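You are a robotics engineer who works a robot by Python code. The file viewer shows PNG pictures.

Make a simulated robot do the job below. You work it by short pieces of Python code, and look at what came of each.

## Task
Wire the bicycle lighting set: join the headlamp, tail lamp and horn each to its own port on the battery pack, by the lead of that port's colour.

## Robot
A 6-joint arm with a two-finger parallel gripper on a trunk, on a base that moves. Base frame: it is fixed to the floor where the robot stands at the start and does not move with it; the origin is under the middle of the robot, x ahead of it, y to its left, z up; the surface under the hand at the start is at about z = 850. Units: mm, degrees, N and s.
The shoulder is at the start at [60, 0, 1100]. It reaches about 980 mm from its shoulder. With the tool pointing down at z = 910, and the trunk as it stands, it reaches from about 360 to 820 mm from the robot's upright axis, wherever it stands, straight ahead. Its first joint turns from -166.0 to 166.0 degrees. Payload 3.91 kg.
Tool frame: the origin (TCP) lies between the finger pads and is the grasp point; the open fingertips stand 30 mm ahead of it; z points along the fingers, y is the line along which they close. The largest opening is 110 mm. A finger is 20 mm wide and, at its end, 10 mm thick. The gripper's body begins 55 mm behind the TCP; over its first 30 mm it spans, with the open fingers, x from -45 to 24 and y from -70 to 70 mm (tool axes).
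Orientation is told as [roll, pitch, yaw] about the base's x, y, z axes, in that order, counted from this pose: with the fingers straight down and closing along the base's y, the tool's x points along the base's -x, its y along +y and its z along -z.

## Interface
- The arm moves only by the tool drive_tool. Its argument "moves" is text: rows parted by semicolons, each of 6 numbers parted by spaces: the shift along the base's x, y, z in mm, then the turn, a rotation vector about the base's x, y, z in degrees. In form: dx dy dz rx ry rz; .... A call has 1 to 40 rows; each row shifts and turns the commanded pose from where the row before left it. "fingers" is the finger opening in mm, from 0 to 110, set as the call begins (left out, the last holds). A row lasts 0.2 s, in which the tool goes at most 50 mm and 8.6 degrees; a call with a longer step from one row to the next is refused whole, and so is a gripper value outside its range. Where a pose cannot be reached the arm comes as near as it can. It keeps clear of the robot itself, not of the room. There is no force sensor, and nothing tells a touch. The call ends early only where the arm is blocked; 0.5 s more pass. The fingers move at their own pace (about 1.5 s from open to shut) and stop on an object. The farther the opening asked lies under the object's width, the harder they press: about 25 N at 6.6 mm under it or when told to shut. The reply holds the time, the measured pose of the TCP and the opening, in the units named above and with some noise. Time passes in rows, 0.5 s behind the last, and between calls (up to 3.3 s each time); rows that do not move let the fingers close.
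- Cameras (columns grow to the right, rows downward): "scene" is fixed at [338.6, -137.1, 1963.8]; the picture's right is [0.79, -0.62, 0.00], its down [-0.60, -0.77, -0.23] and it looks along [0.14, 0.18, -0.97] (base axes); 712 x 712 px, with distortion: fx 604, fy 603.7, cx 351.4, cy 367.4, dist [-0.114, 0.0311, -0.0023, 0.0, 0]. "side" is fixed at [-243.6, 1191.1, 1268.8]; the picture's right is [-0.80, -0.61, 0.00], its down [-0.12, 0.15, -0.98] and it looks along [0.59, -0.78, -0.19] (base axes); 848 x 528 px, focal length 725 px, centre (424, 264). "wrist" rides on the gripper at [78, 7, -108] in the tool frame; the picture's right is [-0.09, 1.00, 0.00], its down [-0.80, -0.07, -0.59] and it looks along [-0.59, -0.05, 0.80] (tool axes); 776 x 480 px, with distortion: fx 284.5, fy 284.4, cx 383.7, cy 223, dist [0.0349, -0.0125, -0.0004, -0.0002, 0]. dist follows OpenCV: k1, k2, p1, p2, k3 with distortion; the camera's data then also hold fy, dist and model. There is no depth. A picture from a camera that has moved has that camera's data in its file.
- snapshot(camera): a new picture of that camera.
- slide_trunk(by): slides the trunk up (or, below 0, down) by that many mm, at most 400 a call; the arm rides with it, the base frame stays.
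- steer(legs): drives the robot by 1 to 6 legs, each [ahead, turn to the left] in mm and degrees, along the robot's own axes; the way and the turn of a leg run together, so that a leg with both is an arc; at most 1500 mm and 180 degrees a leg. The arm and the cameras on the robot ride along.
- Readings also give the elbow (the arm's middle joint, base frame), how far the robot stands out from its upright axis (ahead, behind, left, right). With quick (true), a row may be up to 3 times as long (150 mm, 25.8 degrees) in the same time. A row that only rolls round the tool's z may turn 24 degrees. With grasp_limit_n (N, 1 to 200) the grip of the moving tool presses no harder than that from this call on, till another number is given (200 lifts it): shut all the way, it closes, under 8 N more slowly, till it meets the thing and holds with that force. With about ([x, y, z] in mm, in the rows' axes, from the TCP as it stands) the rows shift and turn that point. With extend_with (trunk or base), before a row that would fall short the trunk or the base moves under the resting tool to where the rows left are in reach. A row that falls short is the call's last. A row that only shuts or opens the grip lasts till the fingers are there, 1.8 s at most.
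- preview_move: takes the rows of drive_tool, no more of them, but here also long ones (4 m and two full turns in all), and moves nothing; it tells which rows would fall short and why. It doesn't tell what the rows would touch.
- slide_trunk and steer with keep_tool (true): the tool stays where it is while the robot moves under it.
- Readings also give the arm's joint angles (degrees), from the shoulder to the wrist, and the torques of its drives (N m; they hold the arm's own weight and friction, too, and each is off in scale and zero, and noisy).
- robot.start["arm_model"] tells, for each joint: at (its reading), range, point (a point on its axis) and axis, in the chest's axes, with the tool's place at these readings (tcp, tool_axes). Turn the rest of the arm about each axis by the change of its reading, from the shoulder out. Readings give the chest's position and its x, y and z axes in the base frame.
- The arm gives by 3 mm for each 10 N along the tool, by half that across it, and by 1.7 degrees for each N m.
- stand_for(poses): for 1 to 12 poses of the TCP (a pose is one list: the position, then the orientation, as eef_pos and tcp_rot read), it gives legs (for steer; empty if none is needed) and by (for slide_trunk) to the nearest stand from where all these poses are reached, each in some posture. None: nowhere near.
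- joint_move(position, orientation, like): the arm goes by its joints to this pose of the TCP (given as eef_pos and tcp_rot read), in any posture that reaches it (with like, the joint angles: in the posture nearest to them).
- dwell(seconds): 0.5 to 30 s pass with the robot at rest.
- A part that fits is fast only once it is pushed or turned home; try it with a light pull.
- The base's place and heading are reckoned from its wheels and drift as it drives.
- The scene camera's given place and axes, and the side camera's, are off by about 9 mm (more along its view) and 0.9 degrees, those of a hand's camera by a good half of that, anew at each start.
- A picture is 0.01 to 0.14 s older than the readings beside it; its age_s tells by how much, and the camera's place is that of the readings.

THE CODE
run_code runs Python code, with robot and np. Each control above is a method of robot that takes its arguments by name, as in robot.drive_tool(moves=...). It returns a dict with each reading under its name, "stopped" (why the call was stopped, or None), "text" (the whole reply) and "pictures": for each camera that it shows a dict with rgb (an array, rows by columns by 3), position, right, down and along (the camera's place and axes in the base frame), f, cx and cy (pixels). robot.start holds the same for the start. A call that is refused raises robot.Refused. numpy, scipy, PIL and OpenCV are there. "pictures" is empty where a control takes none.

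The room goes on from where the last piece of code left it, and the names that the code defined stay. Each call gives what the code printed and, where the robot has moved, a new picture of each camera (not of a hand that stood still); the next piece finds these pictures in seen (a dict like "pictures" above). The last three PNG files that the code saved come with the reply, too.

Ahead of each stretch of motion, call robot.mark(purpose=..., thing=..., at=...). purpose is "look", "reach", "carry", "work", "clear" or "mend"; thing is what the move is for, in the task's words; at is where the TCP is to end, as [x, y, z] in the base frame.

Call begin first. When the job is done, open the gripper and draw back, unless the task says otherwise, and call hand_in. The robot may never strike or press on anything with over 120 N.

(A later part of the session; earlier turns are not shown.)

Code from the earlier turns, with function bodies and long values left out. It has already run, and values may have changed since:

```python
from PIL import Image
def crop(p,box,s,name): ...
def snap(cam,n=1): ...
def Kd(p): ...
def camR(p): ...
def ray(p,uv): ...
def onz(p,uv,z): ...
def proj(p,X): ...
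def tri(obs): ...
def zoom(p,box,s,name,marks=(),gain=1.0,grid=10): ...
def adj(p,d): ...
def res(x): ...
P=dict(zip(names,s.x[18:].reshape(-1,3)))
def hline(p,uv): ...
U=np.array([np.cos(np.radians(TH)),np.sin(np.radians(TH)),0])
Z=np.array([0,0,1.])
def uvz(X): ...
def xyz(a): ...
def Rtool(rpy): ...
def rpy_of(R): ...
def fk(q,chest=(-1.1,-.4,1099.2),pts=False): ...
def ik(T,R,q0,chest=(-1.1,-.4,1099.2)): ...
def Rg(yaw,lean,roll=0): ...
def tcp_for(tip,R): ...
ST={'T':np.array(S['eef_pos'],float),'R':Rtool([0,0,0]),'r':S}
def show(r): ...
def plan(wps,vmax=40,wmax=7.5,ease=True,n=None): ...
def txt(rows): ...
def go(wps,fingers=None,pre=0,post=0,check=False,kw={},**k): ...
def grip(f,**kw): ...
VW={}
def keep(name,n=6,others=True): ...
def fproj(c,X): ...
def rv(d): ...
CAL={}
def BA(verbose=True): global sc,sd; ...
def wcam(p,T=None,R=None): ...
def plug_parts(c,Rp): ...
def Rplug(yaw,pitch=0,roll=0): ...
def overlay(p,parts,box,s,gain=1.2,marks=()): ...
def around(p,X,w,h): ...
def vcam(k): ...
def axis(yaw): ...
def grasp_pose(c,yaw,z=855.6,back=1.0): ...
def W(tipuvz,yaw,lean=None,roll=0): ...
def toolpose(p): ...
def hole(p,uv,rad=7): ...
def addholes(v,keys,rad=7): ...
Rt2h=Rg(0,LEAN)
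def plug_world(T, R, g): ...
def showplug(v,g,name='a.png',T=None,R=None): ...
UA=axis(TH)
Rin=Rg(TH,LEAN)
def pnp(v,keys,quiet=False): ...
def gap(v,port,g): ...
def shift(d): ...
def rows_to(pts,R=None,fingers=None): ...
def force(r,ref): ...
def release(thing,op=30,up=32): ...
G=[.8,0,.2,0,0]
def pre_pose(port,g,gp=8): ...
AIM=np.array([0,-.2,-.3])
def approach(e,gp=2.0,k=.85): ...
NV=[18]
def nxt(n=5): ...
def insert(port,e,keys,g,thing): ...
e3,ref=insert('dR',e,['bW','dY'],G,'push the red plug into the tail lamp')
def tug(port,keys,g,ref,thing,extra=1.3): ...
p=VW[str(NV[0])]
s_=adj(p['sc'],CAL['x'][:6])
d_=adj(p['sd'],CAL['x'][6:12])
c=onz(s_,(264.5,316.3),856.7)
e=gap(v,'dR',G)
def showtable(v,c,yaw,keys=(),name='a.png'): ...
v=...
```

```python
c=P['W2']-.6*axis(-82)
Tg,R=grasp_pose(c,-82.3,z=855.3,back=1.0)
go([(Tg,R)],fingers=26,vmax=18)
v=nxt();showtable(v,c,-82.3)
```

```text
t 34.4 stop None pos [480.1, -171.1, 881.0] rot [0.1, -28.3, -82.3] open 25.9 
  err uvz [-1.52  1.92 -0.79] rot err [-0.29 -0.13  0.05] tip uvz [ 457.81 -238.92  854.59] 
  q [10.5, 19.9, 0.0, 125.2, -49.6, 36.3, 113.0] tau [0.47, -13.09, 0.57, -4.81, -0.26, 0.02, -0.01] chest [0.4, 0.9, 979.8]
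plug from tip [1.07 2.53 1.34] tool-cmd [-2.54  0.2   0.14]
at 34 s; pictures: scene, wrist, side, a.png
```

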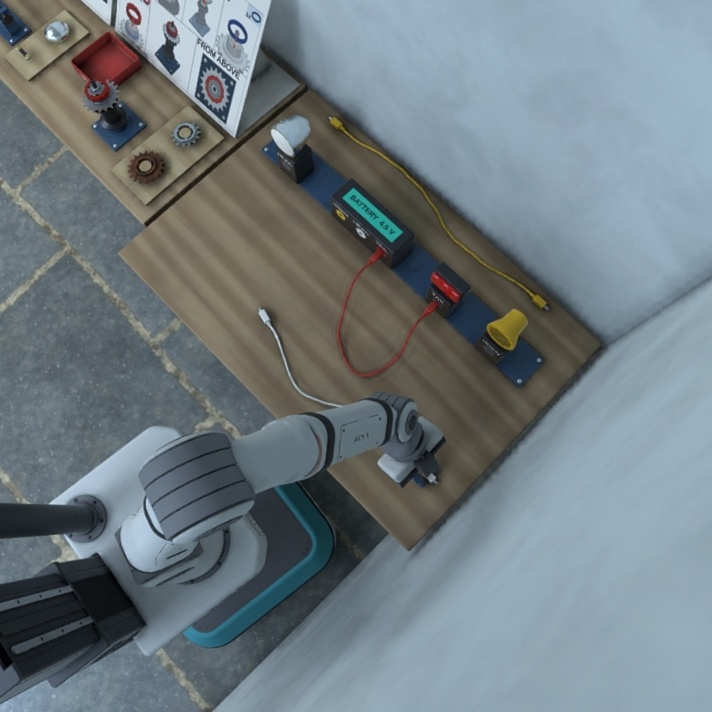

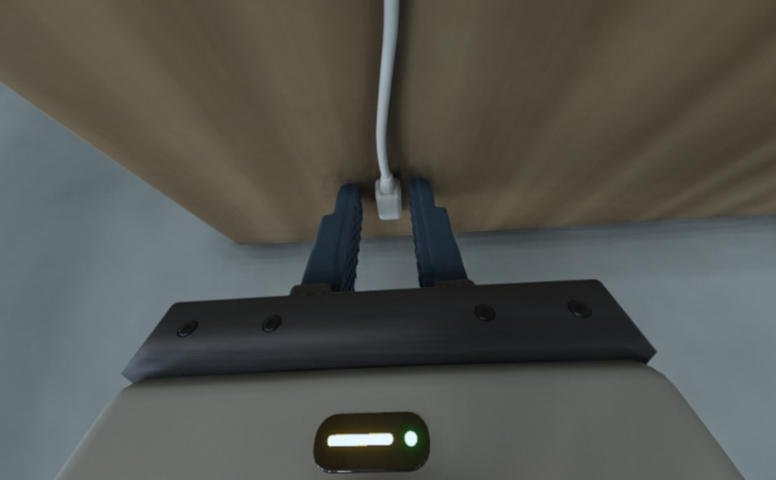

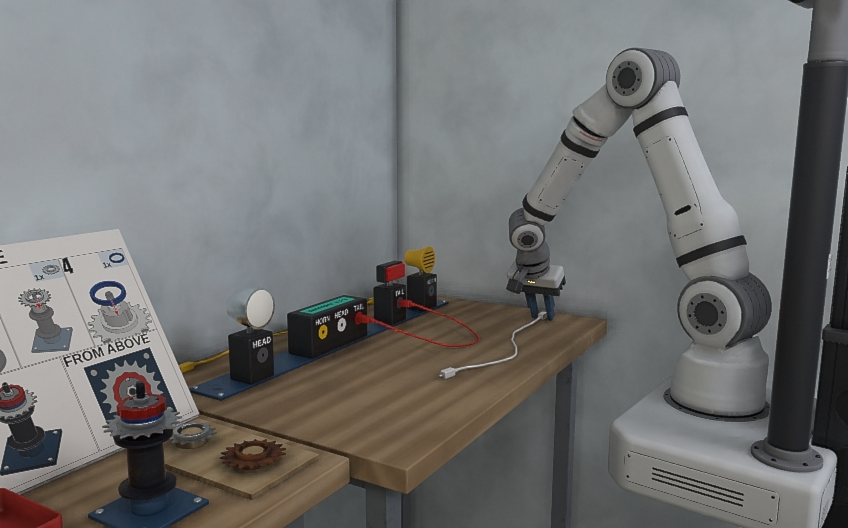

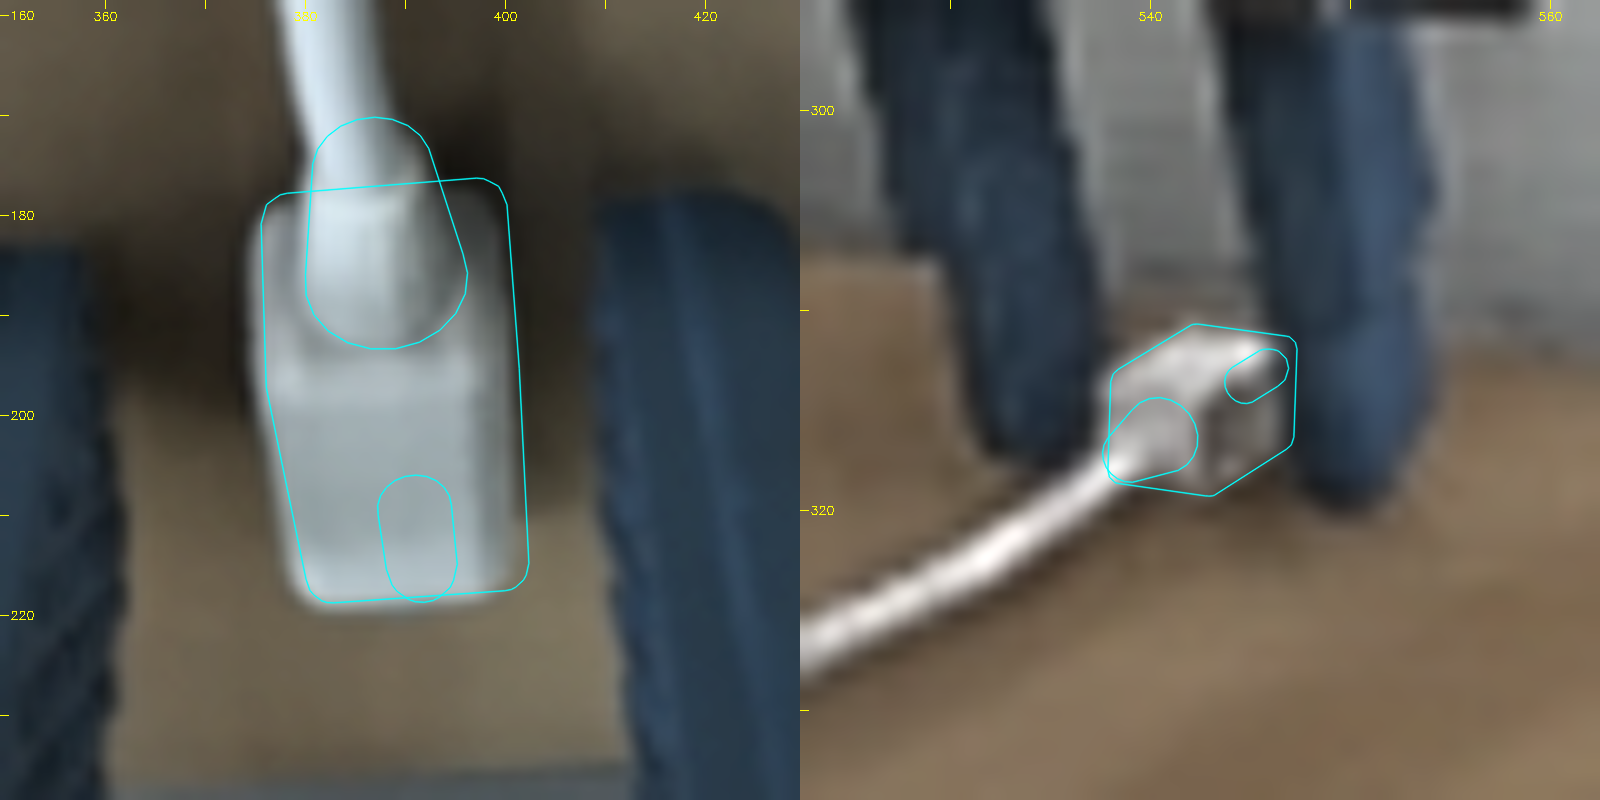

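```python
go([(ST['T']+1.2*U+.4*Z,ST['R'])],fingers=0,n=1,post=2)
v=nxt(4);showplug(v,[1.1,0,1.0,0,0],'b.png')
G=[1.1,0,1.0,0,0]
Tp,_=pre_pose('bW',G,9)
robot.mark(purpose='carry',thing='white lead, first plug, to the HEAD port of the battery pack',at=Tp.round(1).tolist())
if ST['r']['opening']>10:
    go([W((470,-228,890),-76),W((545,-50,975),-40),W((610,125,950),-4),(Tp-22*UA+5*Z,Rin),(Tp,Rin)],vmax=36,post=1)
    v=nxt();pnp(v,['bY','bW','dR','dW']);e=gap(v,'bW',G);showplug(v,G)
```

```text
t 35.1 stop None pos [483.0, -171.2, 881.6] rot [0.1, -28.3, -82.3] open 12.1 
  err uvz [ 0.15  1.49 -0.59] rot err [-0.29 -0.13  0.05] tip uvz [ 460.68 -239.35  855.19] 
  q [10.4, 20.0, 0.0, 124.9, -49.5, 36.4, 112.9] tau [0.68, -14.1, 0.54, -4.56, -0.17, 0.27, -0.06] chest [0.5, 1.0, 979.8]
t 39.0 stop None pos [627.2, 242.3, 928.5] rot [0.0, -28.1, 6.8] open 12.0 
  err uvz [ 2.27 -0.61  2.93] rot err [ 0.01 -0.1   0.11] tip uvz [664.86 169.31 902.04] 
  q [-26.1, 27.4, 0.0, 102.5, -21.7, 25.0, 37.1] tau [0.37, -17.84, 0.43, -6.79, -0.06, -0.38, -0.01] chest [0.7, 1.0, 979.8]
  skip dR [ 93.2  237.58] (array([100.92, 243.86]), np.float64(9.34))
pnp ['bY', 'bW', 'dW'] corr [-0.49 -0.17 -1.35  0.25  0.07 -0.16] res [ 0.13  1.4  -0.11 -1.27 -0.03 -0.21]
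pin tip - hole (in, left, up) [-7.08 -0.44  1.57] axis yaw,pitch [-0.02  0.09] tool-cmd [ 1.88 -0.52  1.51]
at 39 s; pictures: scene, wrist, side, b.png, a.png
```

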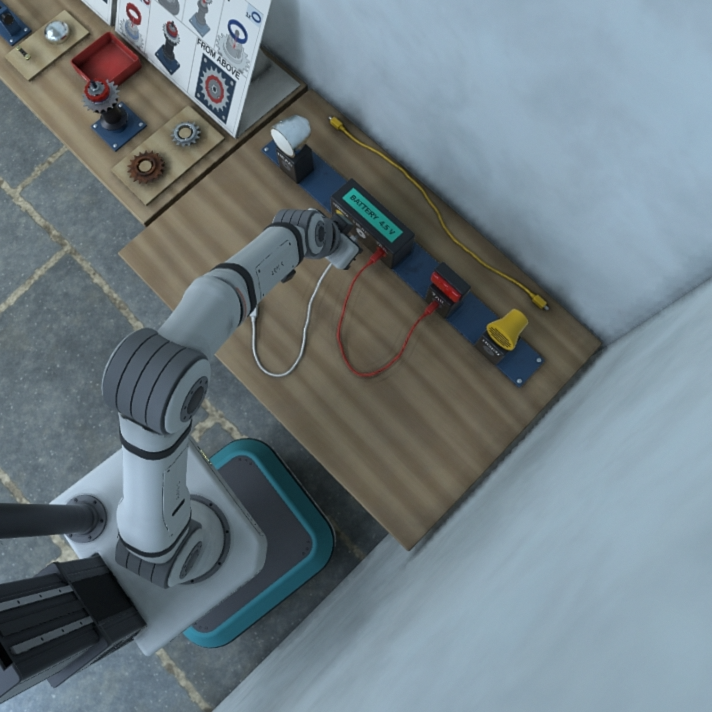

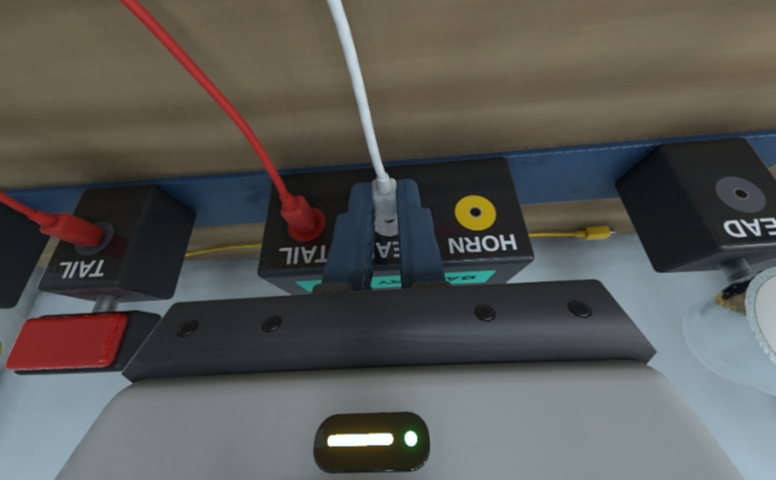

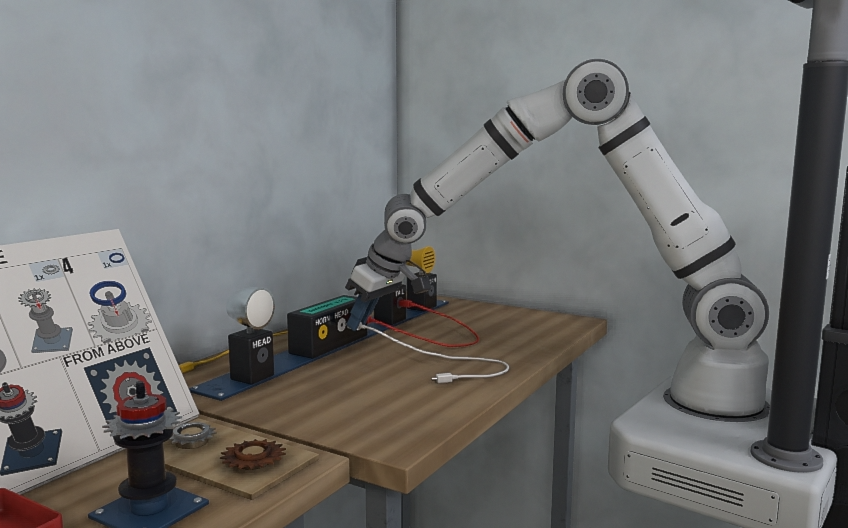

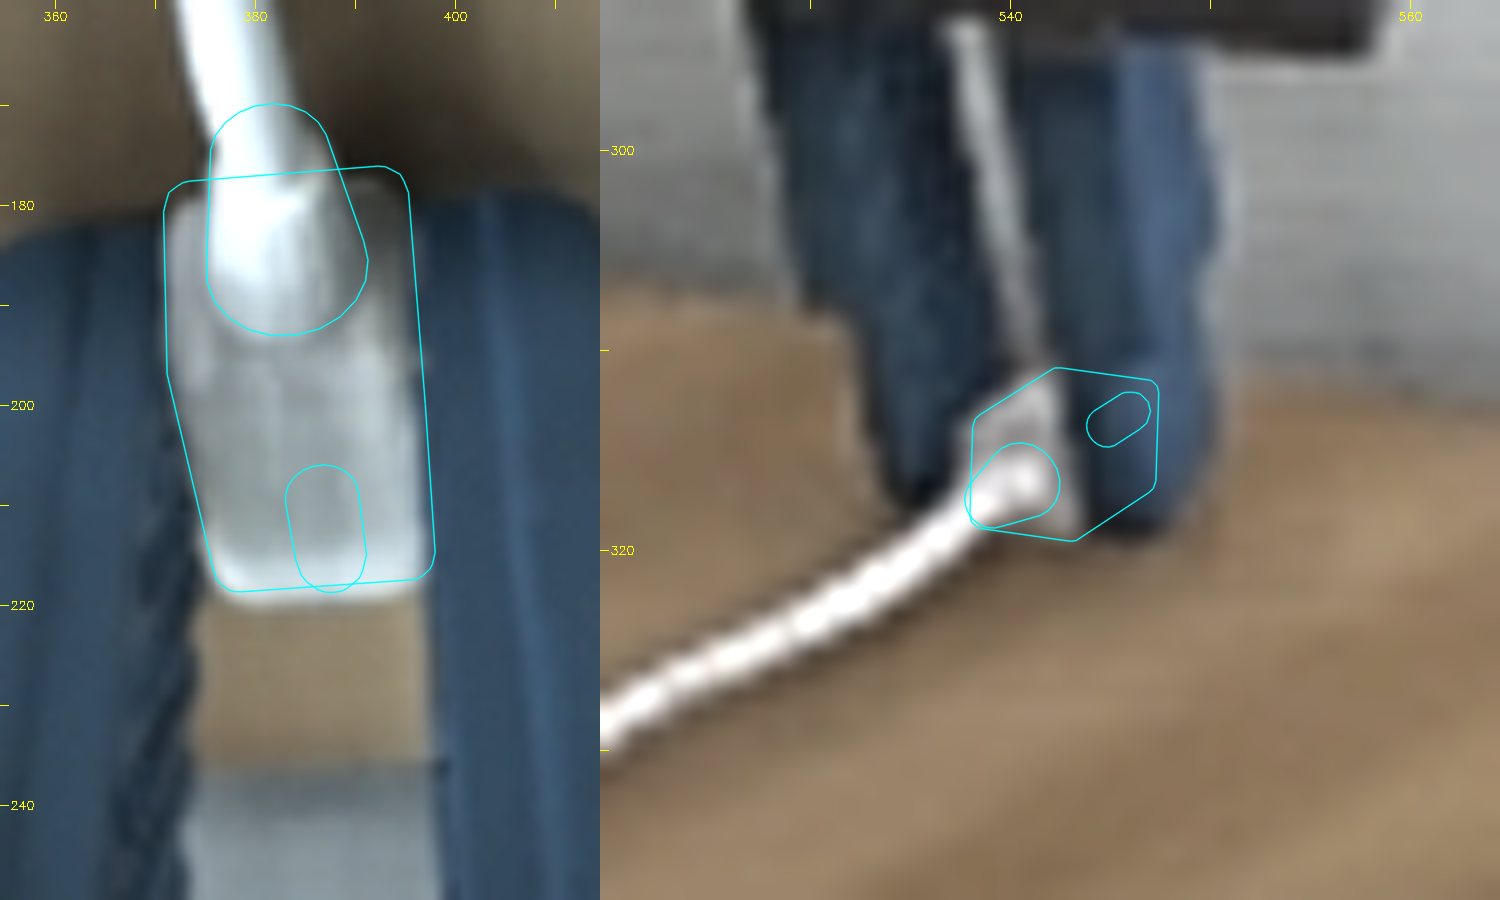

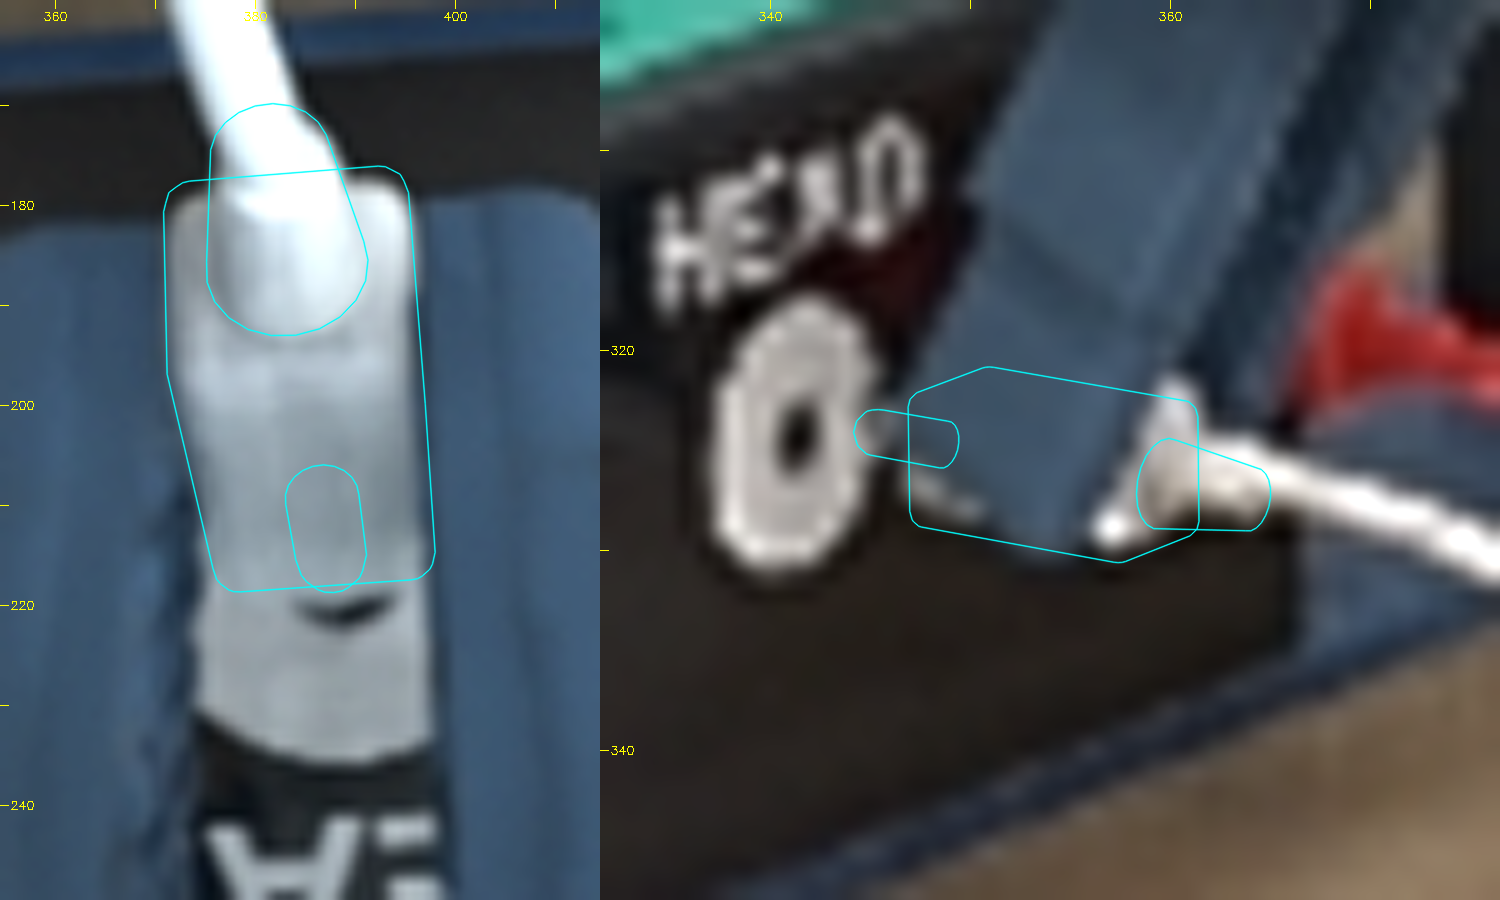

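```python
print(v)
addholes('14',['dR']);addholes('17',['dR','dY','bW']);addholes('18',['dY','bW']);addholes('6',['bY','bW','dR']);addholes('13',[]);addholes(v,['bY','dW'])
BA()
G=[1.3,0,1.8,0,0]
pnp(v,['bY','dW']);e=gap(v,'bW',G);showplug(v,G)
for vv,port,g,keys in [('11','bR',[.2,0,.1,0,0],['bY','bW','dR']),('21','dR',[.8,0,.2,0,0],['bW','dY'])]:
    pnp(vv,keys,True);gap(vv,port,g)
```

```text
27
14 dR [587.62 252.57] (array([587.46, 253.43]), np.float64(3.92))
17 dR [386.88 224.49] (array([386.69, 224.84]), np.float64(4.01))
17 dY [193.52 238.11] (array([193.29, 237.97]), np.float64(3.8))
17 bW [720.96 200.94] (array([720.41, 202.36]), np.float64(5.54))
18 dY [188.4  228.55] (array([188.83, 229.3 ]), np.float64(3.87))
18 bW [732.82 189.53] (array([734.8 , 190.97]), np.float64(5.7))
6 bY [573.47 202.67] (array([573.19, 202.21]), np.float64(5.3))
6 bW [479.19 209.07] (array([479.2 , 208.56]), np.float64(5.16))
6 dR [165.6  229.64] (array([165.89, 229.15]), np.float64(4.0))
27 bY [474.82 211.25] (array([475.06, 211.68]), np.float64(4.89))
27 dW [739.94 192.47] (array([740.69, 193.27]), np.float64(4.51))
  fin sd 2 -1 -1 [1.29 0.21]
cost 19.7 n 130 sc [-2.03 -7.94  4.39 -0.25  0.07 -0.21] sd [-6.7  -1.7   0.96 -0.24 -0.05  0.44] 
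he [  80.6     7.41 -106.07] [0.3  0.18 0.01] +- [0.37 0.26 0.6  0.07 0.13 0.08] fin [ 9.42 29.58  0.86]
 view 0 [-0.03  0.01 -0.02  0.   -0.01  0.02] vs cmd [-0.29 -0.09 -0.35]
 view 1 [ 0.15  0.21 -0.24  0.07  0.    0.05] vs cmd [-0.54 -0.22  0.49]
 view 14 [-0.04  0.15 -0.14 -0.01  0.02  0.03] vs cmd [ 0.95 -0.47 -0.18]
 view 17 [-0.15  0.11  0.03 -0.07 -0.01  0.09] vs cmd [-0.21  1.49 -1.74]
 view 18 [ 0.09 -0.26 -0.48 -0.05  0.01 -0.05] vs cmd [ 0.39  1.47 -0.37]
 view 2 [-0.14  0.12 -0.07 -0.02  0.09  0.  ] vs cmd [-0.63  0.05  1.6 ]
 view 27 [ 0.01 -0.09 -0.06 -0.02  0.    0.  ] vs cmd [ 2.4  -0.5   2.79]
 view 3 [ 0.29 -0.19  0.27  0.02 -0.04 -0.04] vs cmd [-2.63  1.43  0.98]
 view 4 [-0.11  0.13  0.15  0.01 -0.03  0.03] vs cmd [-2.83  0.78  1.57]
 view 5 [-0.04 -0.16  0.05 -0.07 -0.01 -0.06] vs cmd [-2.16  2.32  0.59]
 view 6 [ 0.03  0.02  0.5   0.04 -0.01 -0.01] vs cmd [0.12 0.94 1.37]
  bY [695.   225.09 900.23] [0.46 0.38 0.58]
  bW [695.2  170.06 900.26] [0.48 0.33 0.59]
  bR [695.36 115.   900.25] [0.52 0.33 0.59]
  dW [694.53 380.22 900.22] [0.5  0.65 0.59]
  dR [695.81 -30.38 900.2 ] [0.65 0.32 0.59]
  dY [ 696.22 -160.85  900.23] [0.85 0.61 0.59]
  R1 [533.14 362.19 856.93] [0.56 0.73 0.83]
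  R2 [544.49 -83.98 856.92] [1.15 1.17 0.87]
  W1 [458.27 205.8  856.95] [0.68 0.64 0.86]
  W2 [ 459.7  -242.57  856.99] [1.04 1.1  0.87]
  s1 [707.58 461.27 856.91] [0.84 1.01 0.96]
  s2 [ 709.11 -242.24  856.76] [1.58 1.36 1.78]
  l1 [710.37 235.87 933.67] [1.07 0.83 1.15]
  l2 [710.96 104.55 933.59] [1.17 0.86 1.24]
  l3 [740.71 235.62 934.32] [1.12 0.85 1.17]
  l4 [740.78 104.08 935.02] [1.19 0.86 1.24]
pnp ['bY', 'dW'] corr [ 0.02 -0.1  -0.07 -0.02 -0.    0.01] res [-0.    0.01 -0.   -0.01]
pin tip - hole (in, left, up) [-6.4  -0.53  3.49] axis yaw,pitch [0.14 0.12] tool-cmd [ 2.4  -0.51  2.79]
pin tip - hole (in, left, up) [10.42 -0.16 -0.32] axis yaw,pitch [ 0.17 -0.01] tool-cmd [0.35 0.44 0.49]
pin tip - hole (in, left, up) [ 9.63  0.19 -0.01] axis yaw,pitch [0.13 0.06] tool-cmd [ 0.96  1.5  -0.52]
at 39 s; pictures: a.png
```

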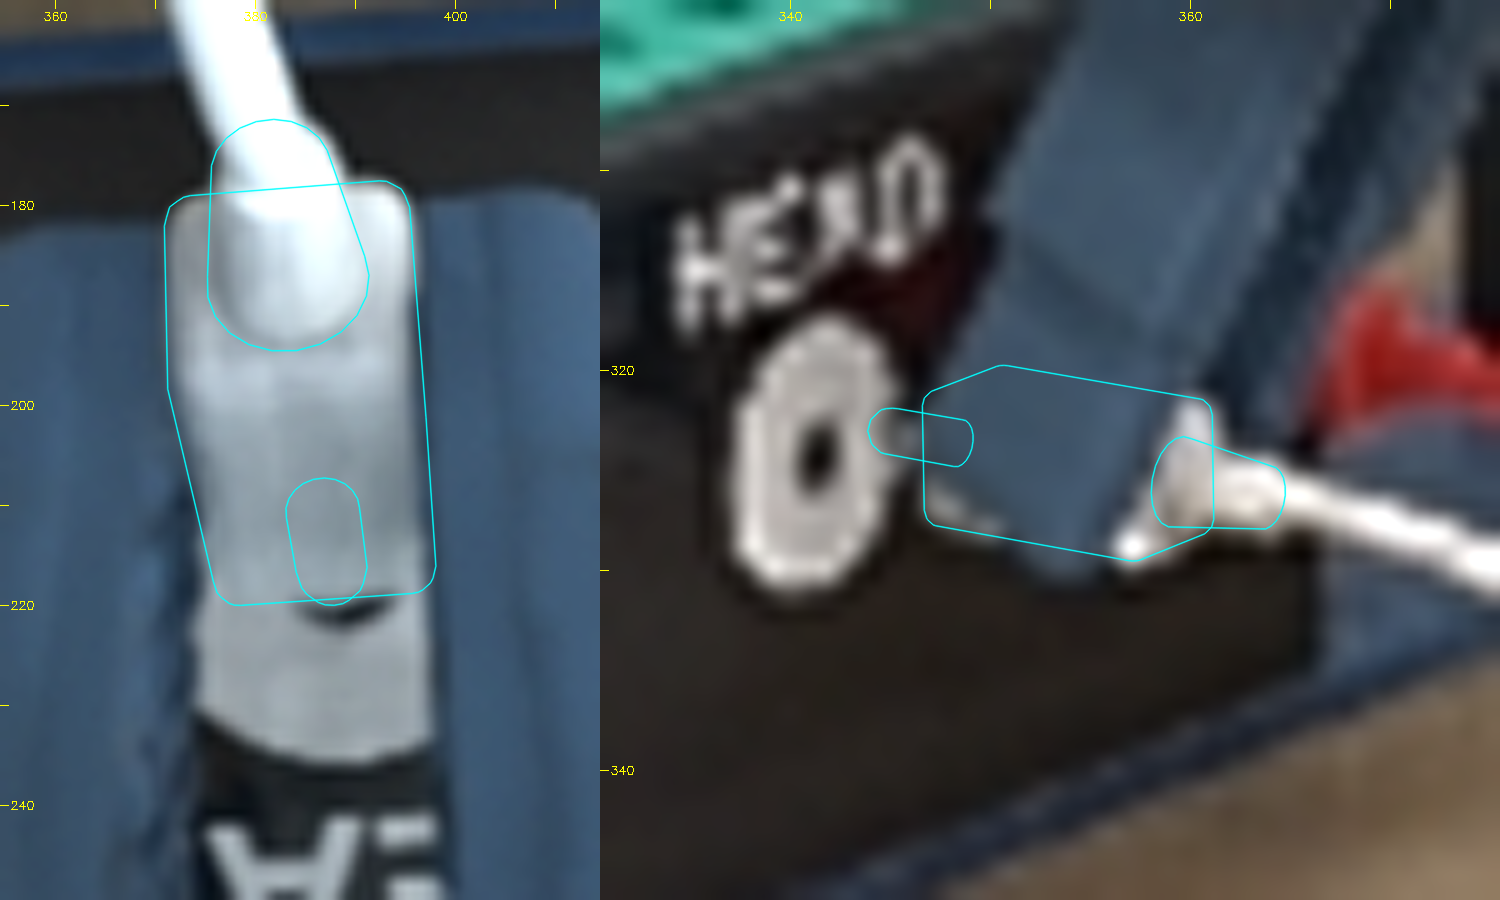

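```python
AIM=np.array([0,0,-.15])
approach(e,gp=1.8,k=.8)
v=nxt();pnp(v,['bY','dW']);e=gap(v,'bW',G);showplug(v,G)
```

```text
t 39.8 stop None pos [630.0, 244.2, 924.1] rot [0.1, -28.0, 6.6] open 12.0 
  err uvz [0.67 0.53 1.44] rot err [ 0.09  0.01 -0.04] tip uvz [667.81 170.88 897.61] 
  q [-26.1, 28.1, 0.0, 102.1, -21.9, 24.8, 37.3] tau [0.56, -17.98, 0.53, -6.79, -0.13, -0.46, -0.02] chest [0.6, 1.0, 979.8]
pnp ['bY', 'dW'] corr [-0.11 -0.7  -0.16 -0.05  0.    0.04] res [-0.05  0.03  0.01 -0.03]
pin tip - hole (in, left, up) [-3.54  0.34 -0.72] axis yaw,pitch [0.06 0.08] tool-cmd [ 0.68 -0.    1.52]
at 40 s; pictures: scene, wrist, side, a.png
```

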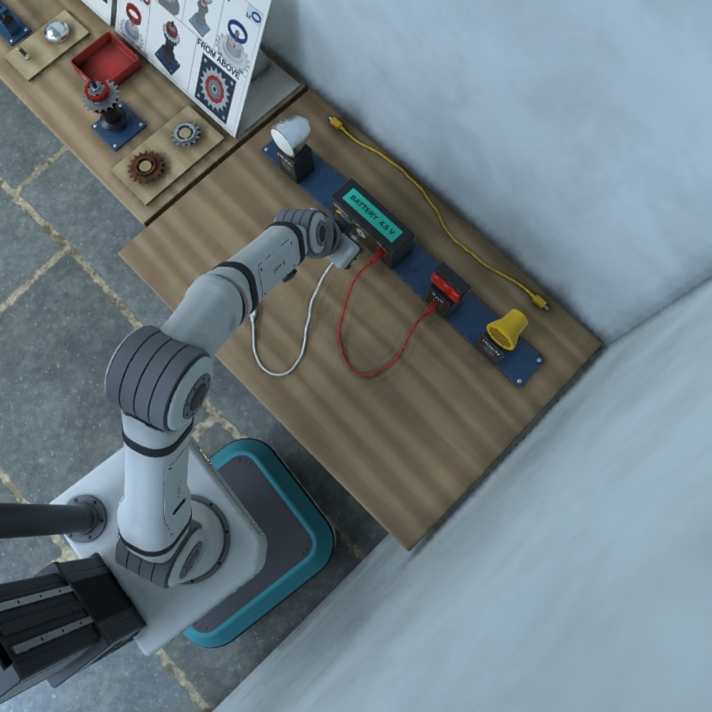

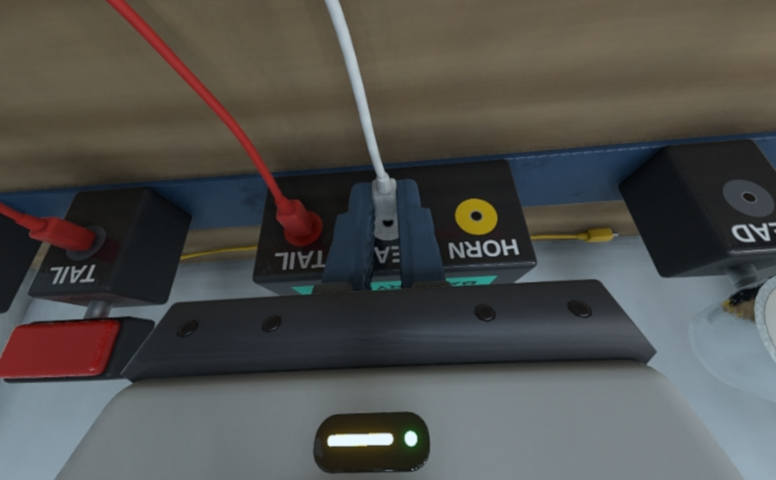

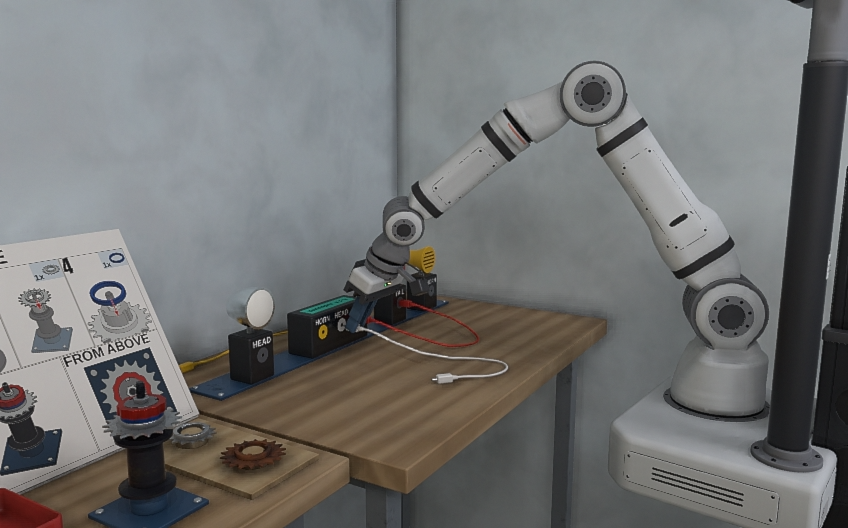

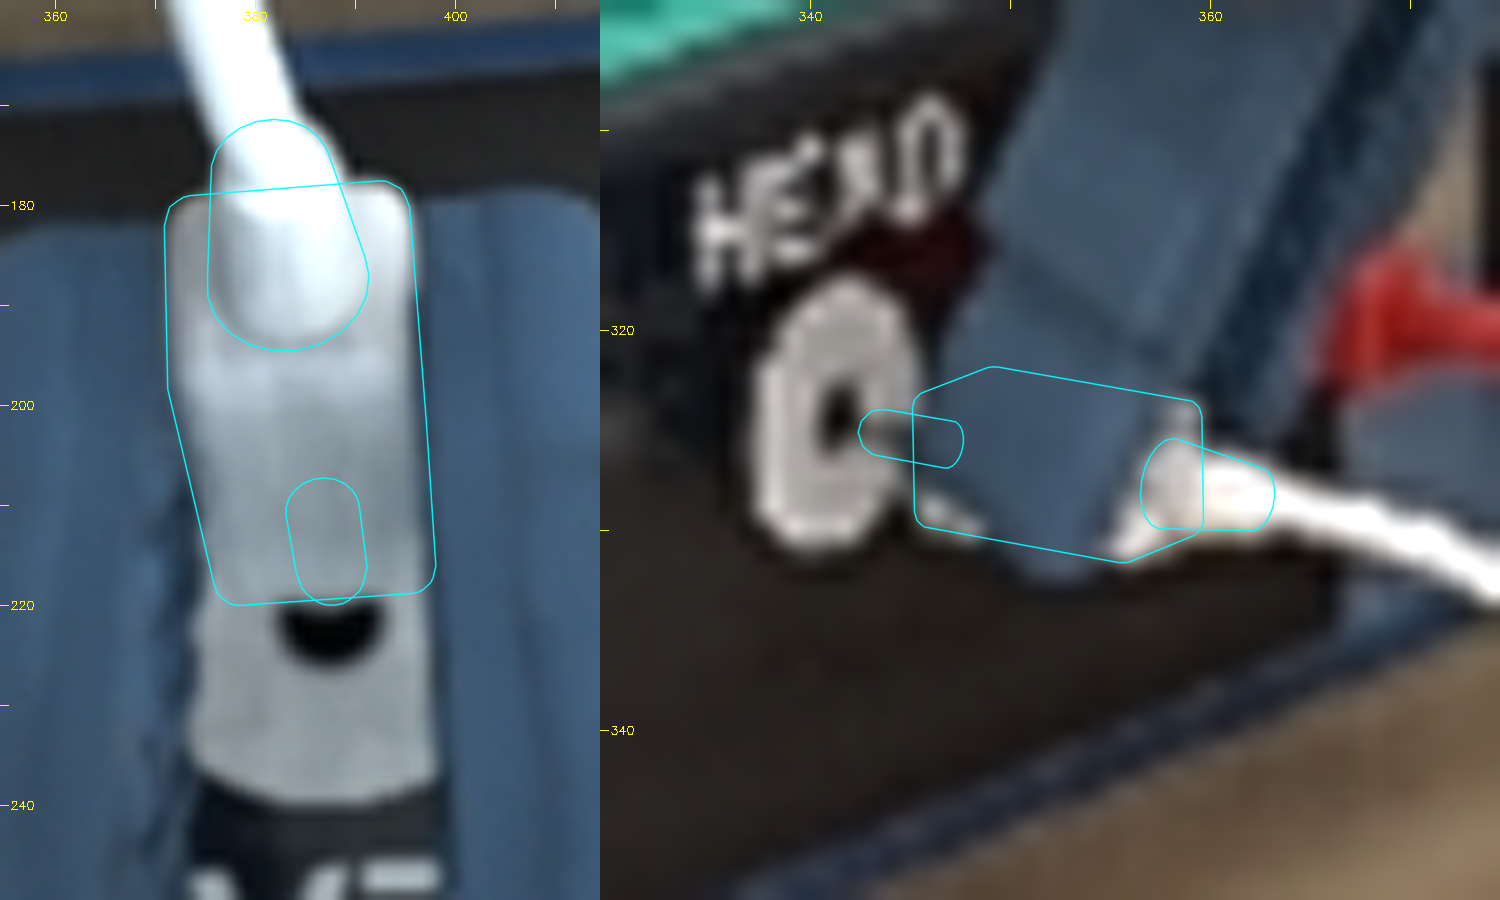

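```python
e_=e+np.array([-.3,0,-.45])
e3,ref=insert('bW',e_,['bY','dW'],G,'push the white plug into the HEAD port of the battery pack')
```

```text
t 41.0 stop None pos [637.3, 244.7, 925.2] rot [0.0, -27.9, 6.6] open 12.0 
  err uvz [-2.36  0.43  1.73] rot err [-0.01  0.1  -0.09] tip uvz [675.07 170.49 898.69] 
  q [-25.8, 29.0, 0.0, 100.5, -21.2, 25.5, 36.4] tau [1.83, -17.7, 0.42, -7.59, -0.2, -1.14, -0.04] chest [-0.3, -0.6, 980.5]
pin tip - hole (in, left, up) [ 3.37  0.26 -0.1 ] axis yaw,pitch [ 0.01 -0.03] tool-cmd [-2.7   0.23  1.4 ]
force by the tool (in, left, up) [ 4.93 -0.07 -2.  ]
t 42.1 stop None pos [643.7, 244.5, 925.6] rot [-0.2, -27.3, 6.7] open 12.0 
  err uvz [-6.82 -0.52  2.13] rot err [-0.26  0.67 -0.08] tip uvz [681.13 169.48 898.94] 
  q [-25.5, 30.0, 0.0, 98.5, -19.7, 26.9, 34.6] tau [1.27, -18.02, 0.36, -12.62, -0.69, -3.52, -0.02] chest [-1.5, -0.2, 979.6]
pin tip - hole (in, left, up) [ 9.4  -0.01  0.12] axis yaw,pitch [-0.02 -0.6 ] tool-cmd [-7.22  0.01  1.99]
force by the tool (in, left, up) [16.26  3.32 -2.05]
at 42 s; pictures: scene, wrist, side, a.png
```

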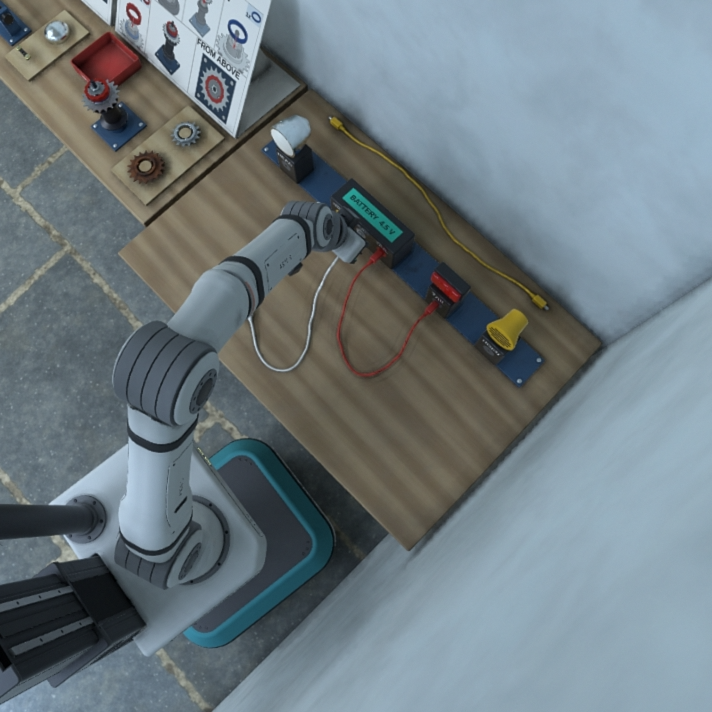

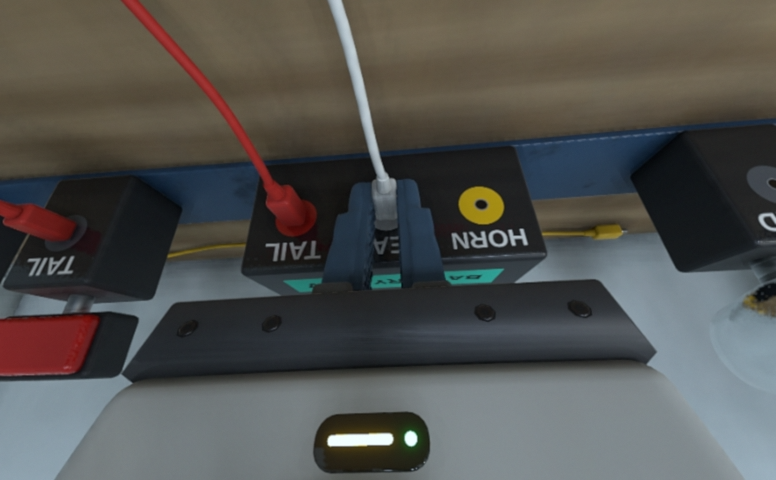

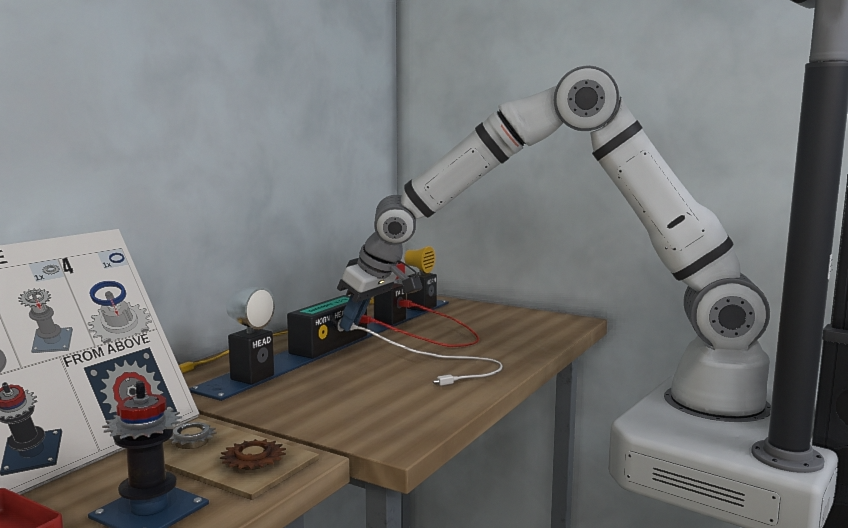

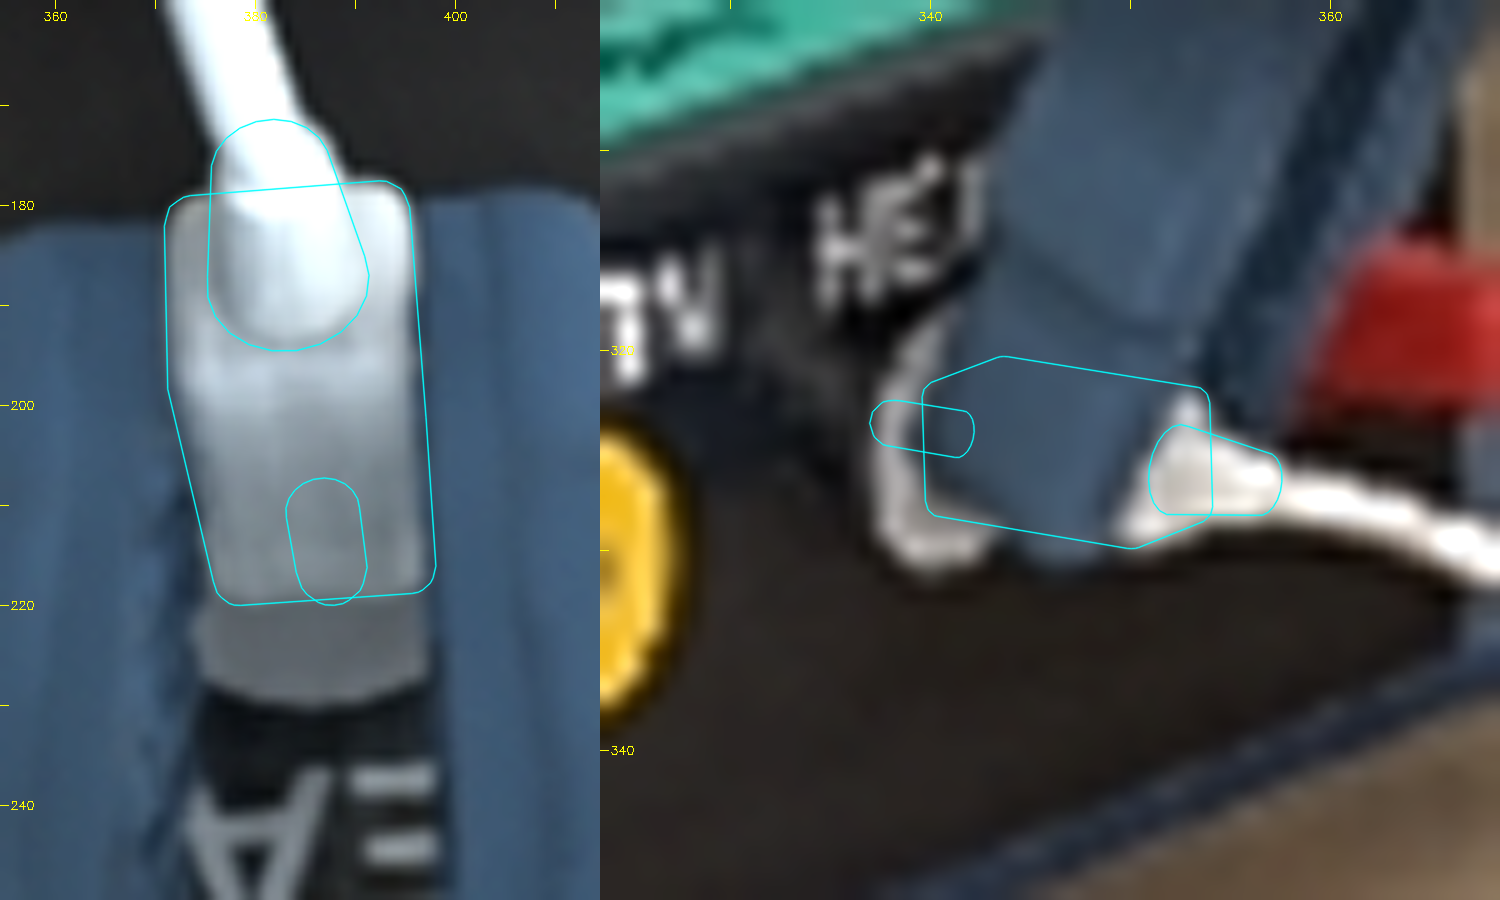

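```python
def tug(port,keys,g,ref,thing,extra=2.3,press=0):
    v=str(NV[0]);lag=-(VW[v]['pnp'][0]-ST['T'])@UA;b=lag+extra
    robot.mark(purpose='work',thing=thing,at=shift([-b,0,0]).round(1).tolist())
    rows_to(([shift([press,0,0])]*2 if press else [])+[shift([-.6*b,0,0]),shift([-b,0,0]),shift([-b,0,0])])
    v=nxt();pnp(v,keys,True);e=gap(v,port,g);force(ST['r'],ref);return e
e=tug('bW',['bY'],G,ref,'seat the white plug and try it with a light pull',extra=2.0,press=2)
v=str(NV[0]);showplug(v,G)
p=VW[v];d_=adj(p['sd'],CAL['x'][6:12]);s_=adj(p['sc'],CAL['x'][:6])
Image.fromarray(np.hstack([zoom(d_,(420,360,470,400),14,None,gain=1.3),zoom(s_,(230,295,280,335),14,None,gain=1.3)])).save('b.png')
```

```text
t 43.2 stop None pos [643.4, 244.3, 925.2] rot [-0.1, -28.1, 6.6] open 12.0 
  err uvz [ 2.08 -0.66  1.73] rot err [-0.08 -0.11 -0.13] tip uvz [681.18 169.35 898.74] 
  q [-25.6, 29.5, 0.0, 99.5, -20.9, 25.7, 35.9] tau [-1.15, -18.25, 0.24, -6.97, -0.03, -0.62, 0.01] chest [0.5, 0.1, 979.5]
pin tip - hole (in, left, up) [ 9.94  0.1  -0.06] axis yaw,pitch [-0.09  0.17] tool-cmd [2.21 0.14 1.31]
force by the tool (in, left, up) [-1.07  2.06  0.77]
at 43 s; pictures: scene, wrist, side, a.png, b.png
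```

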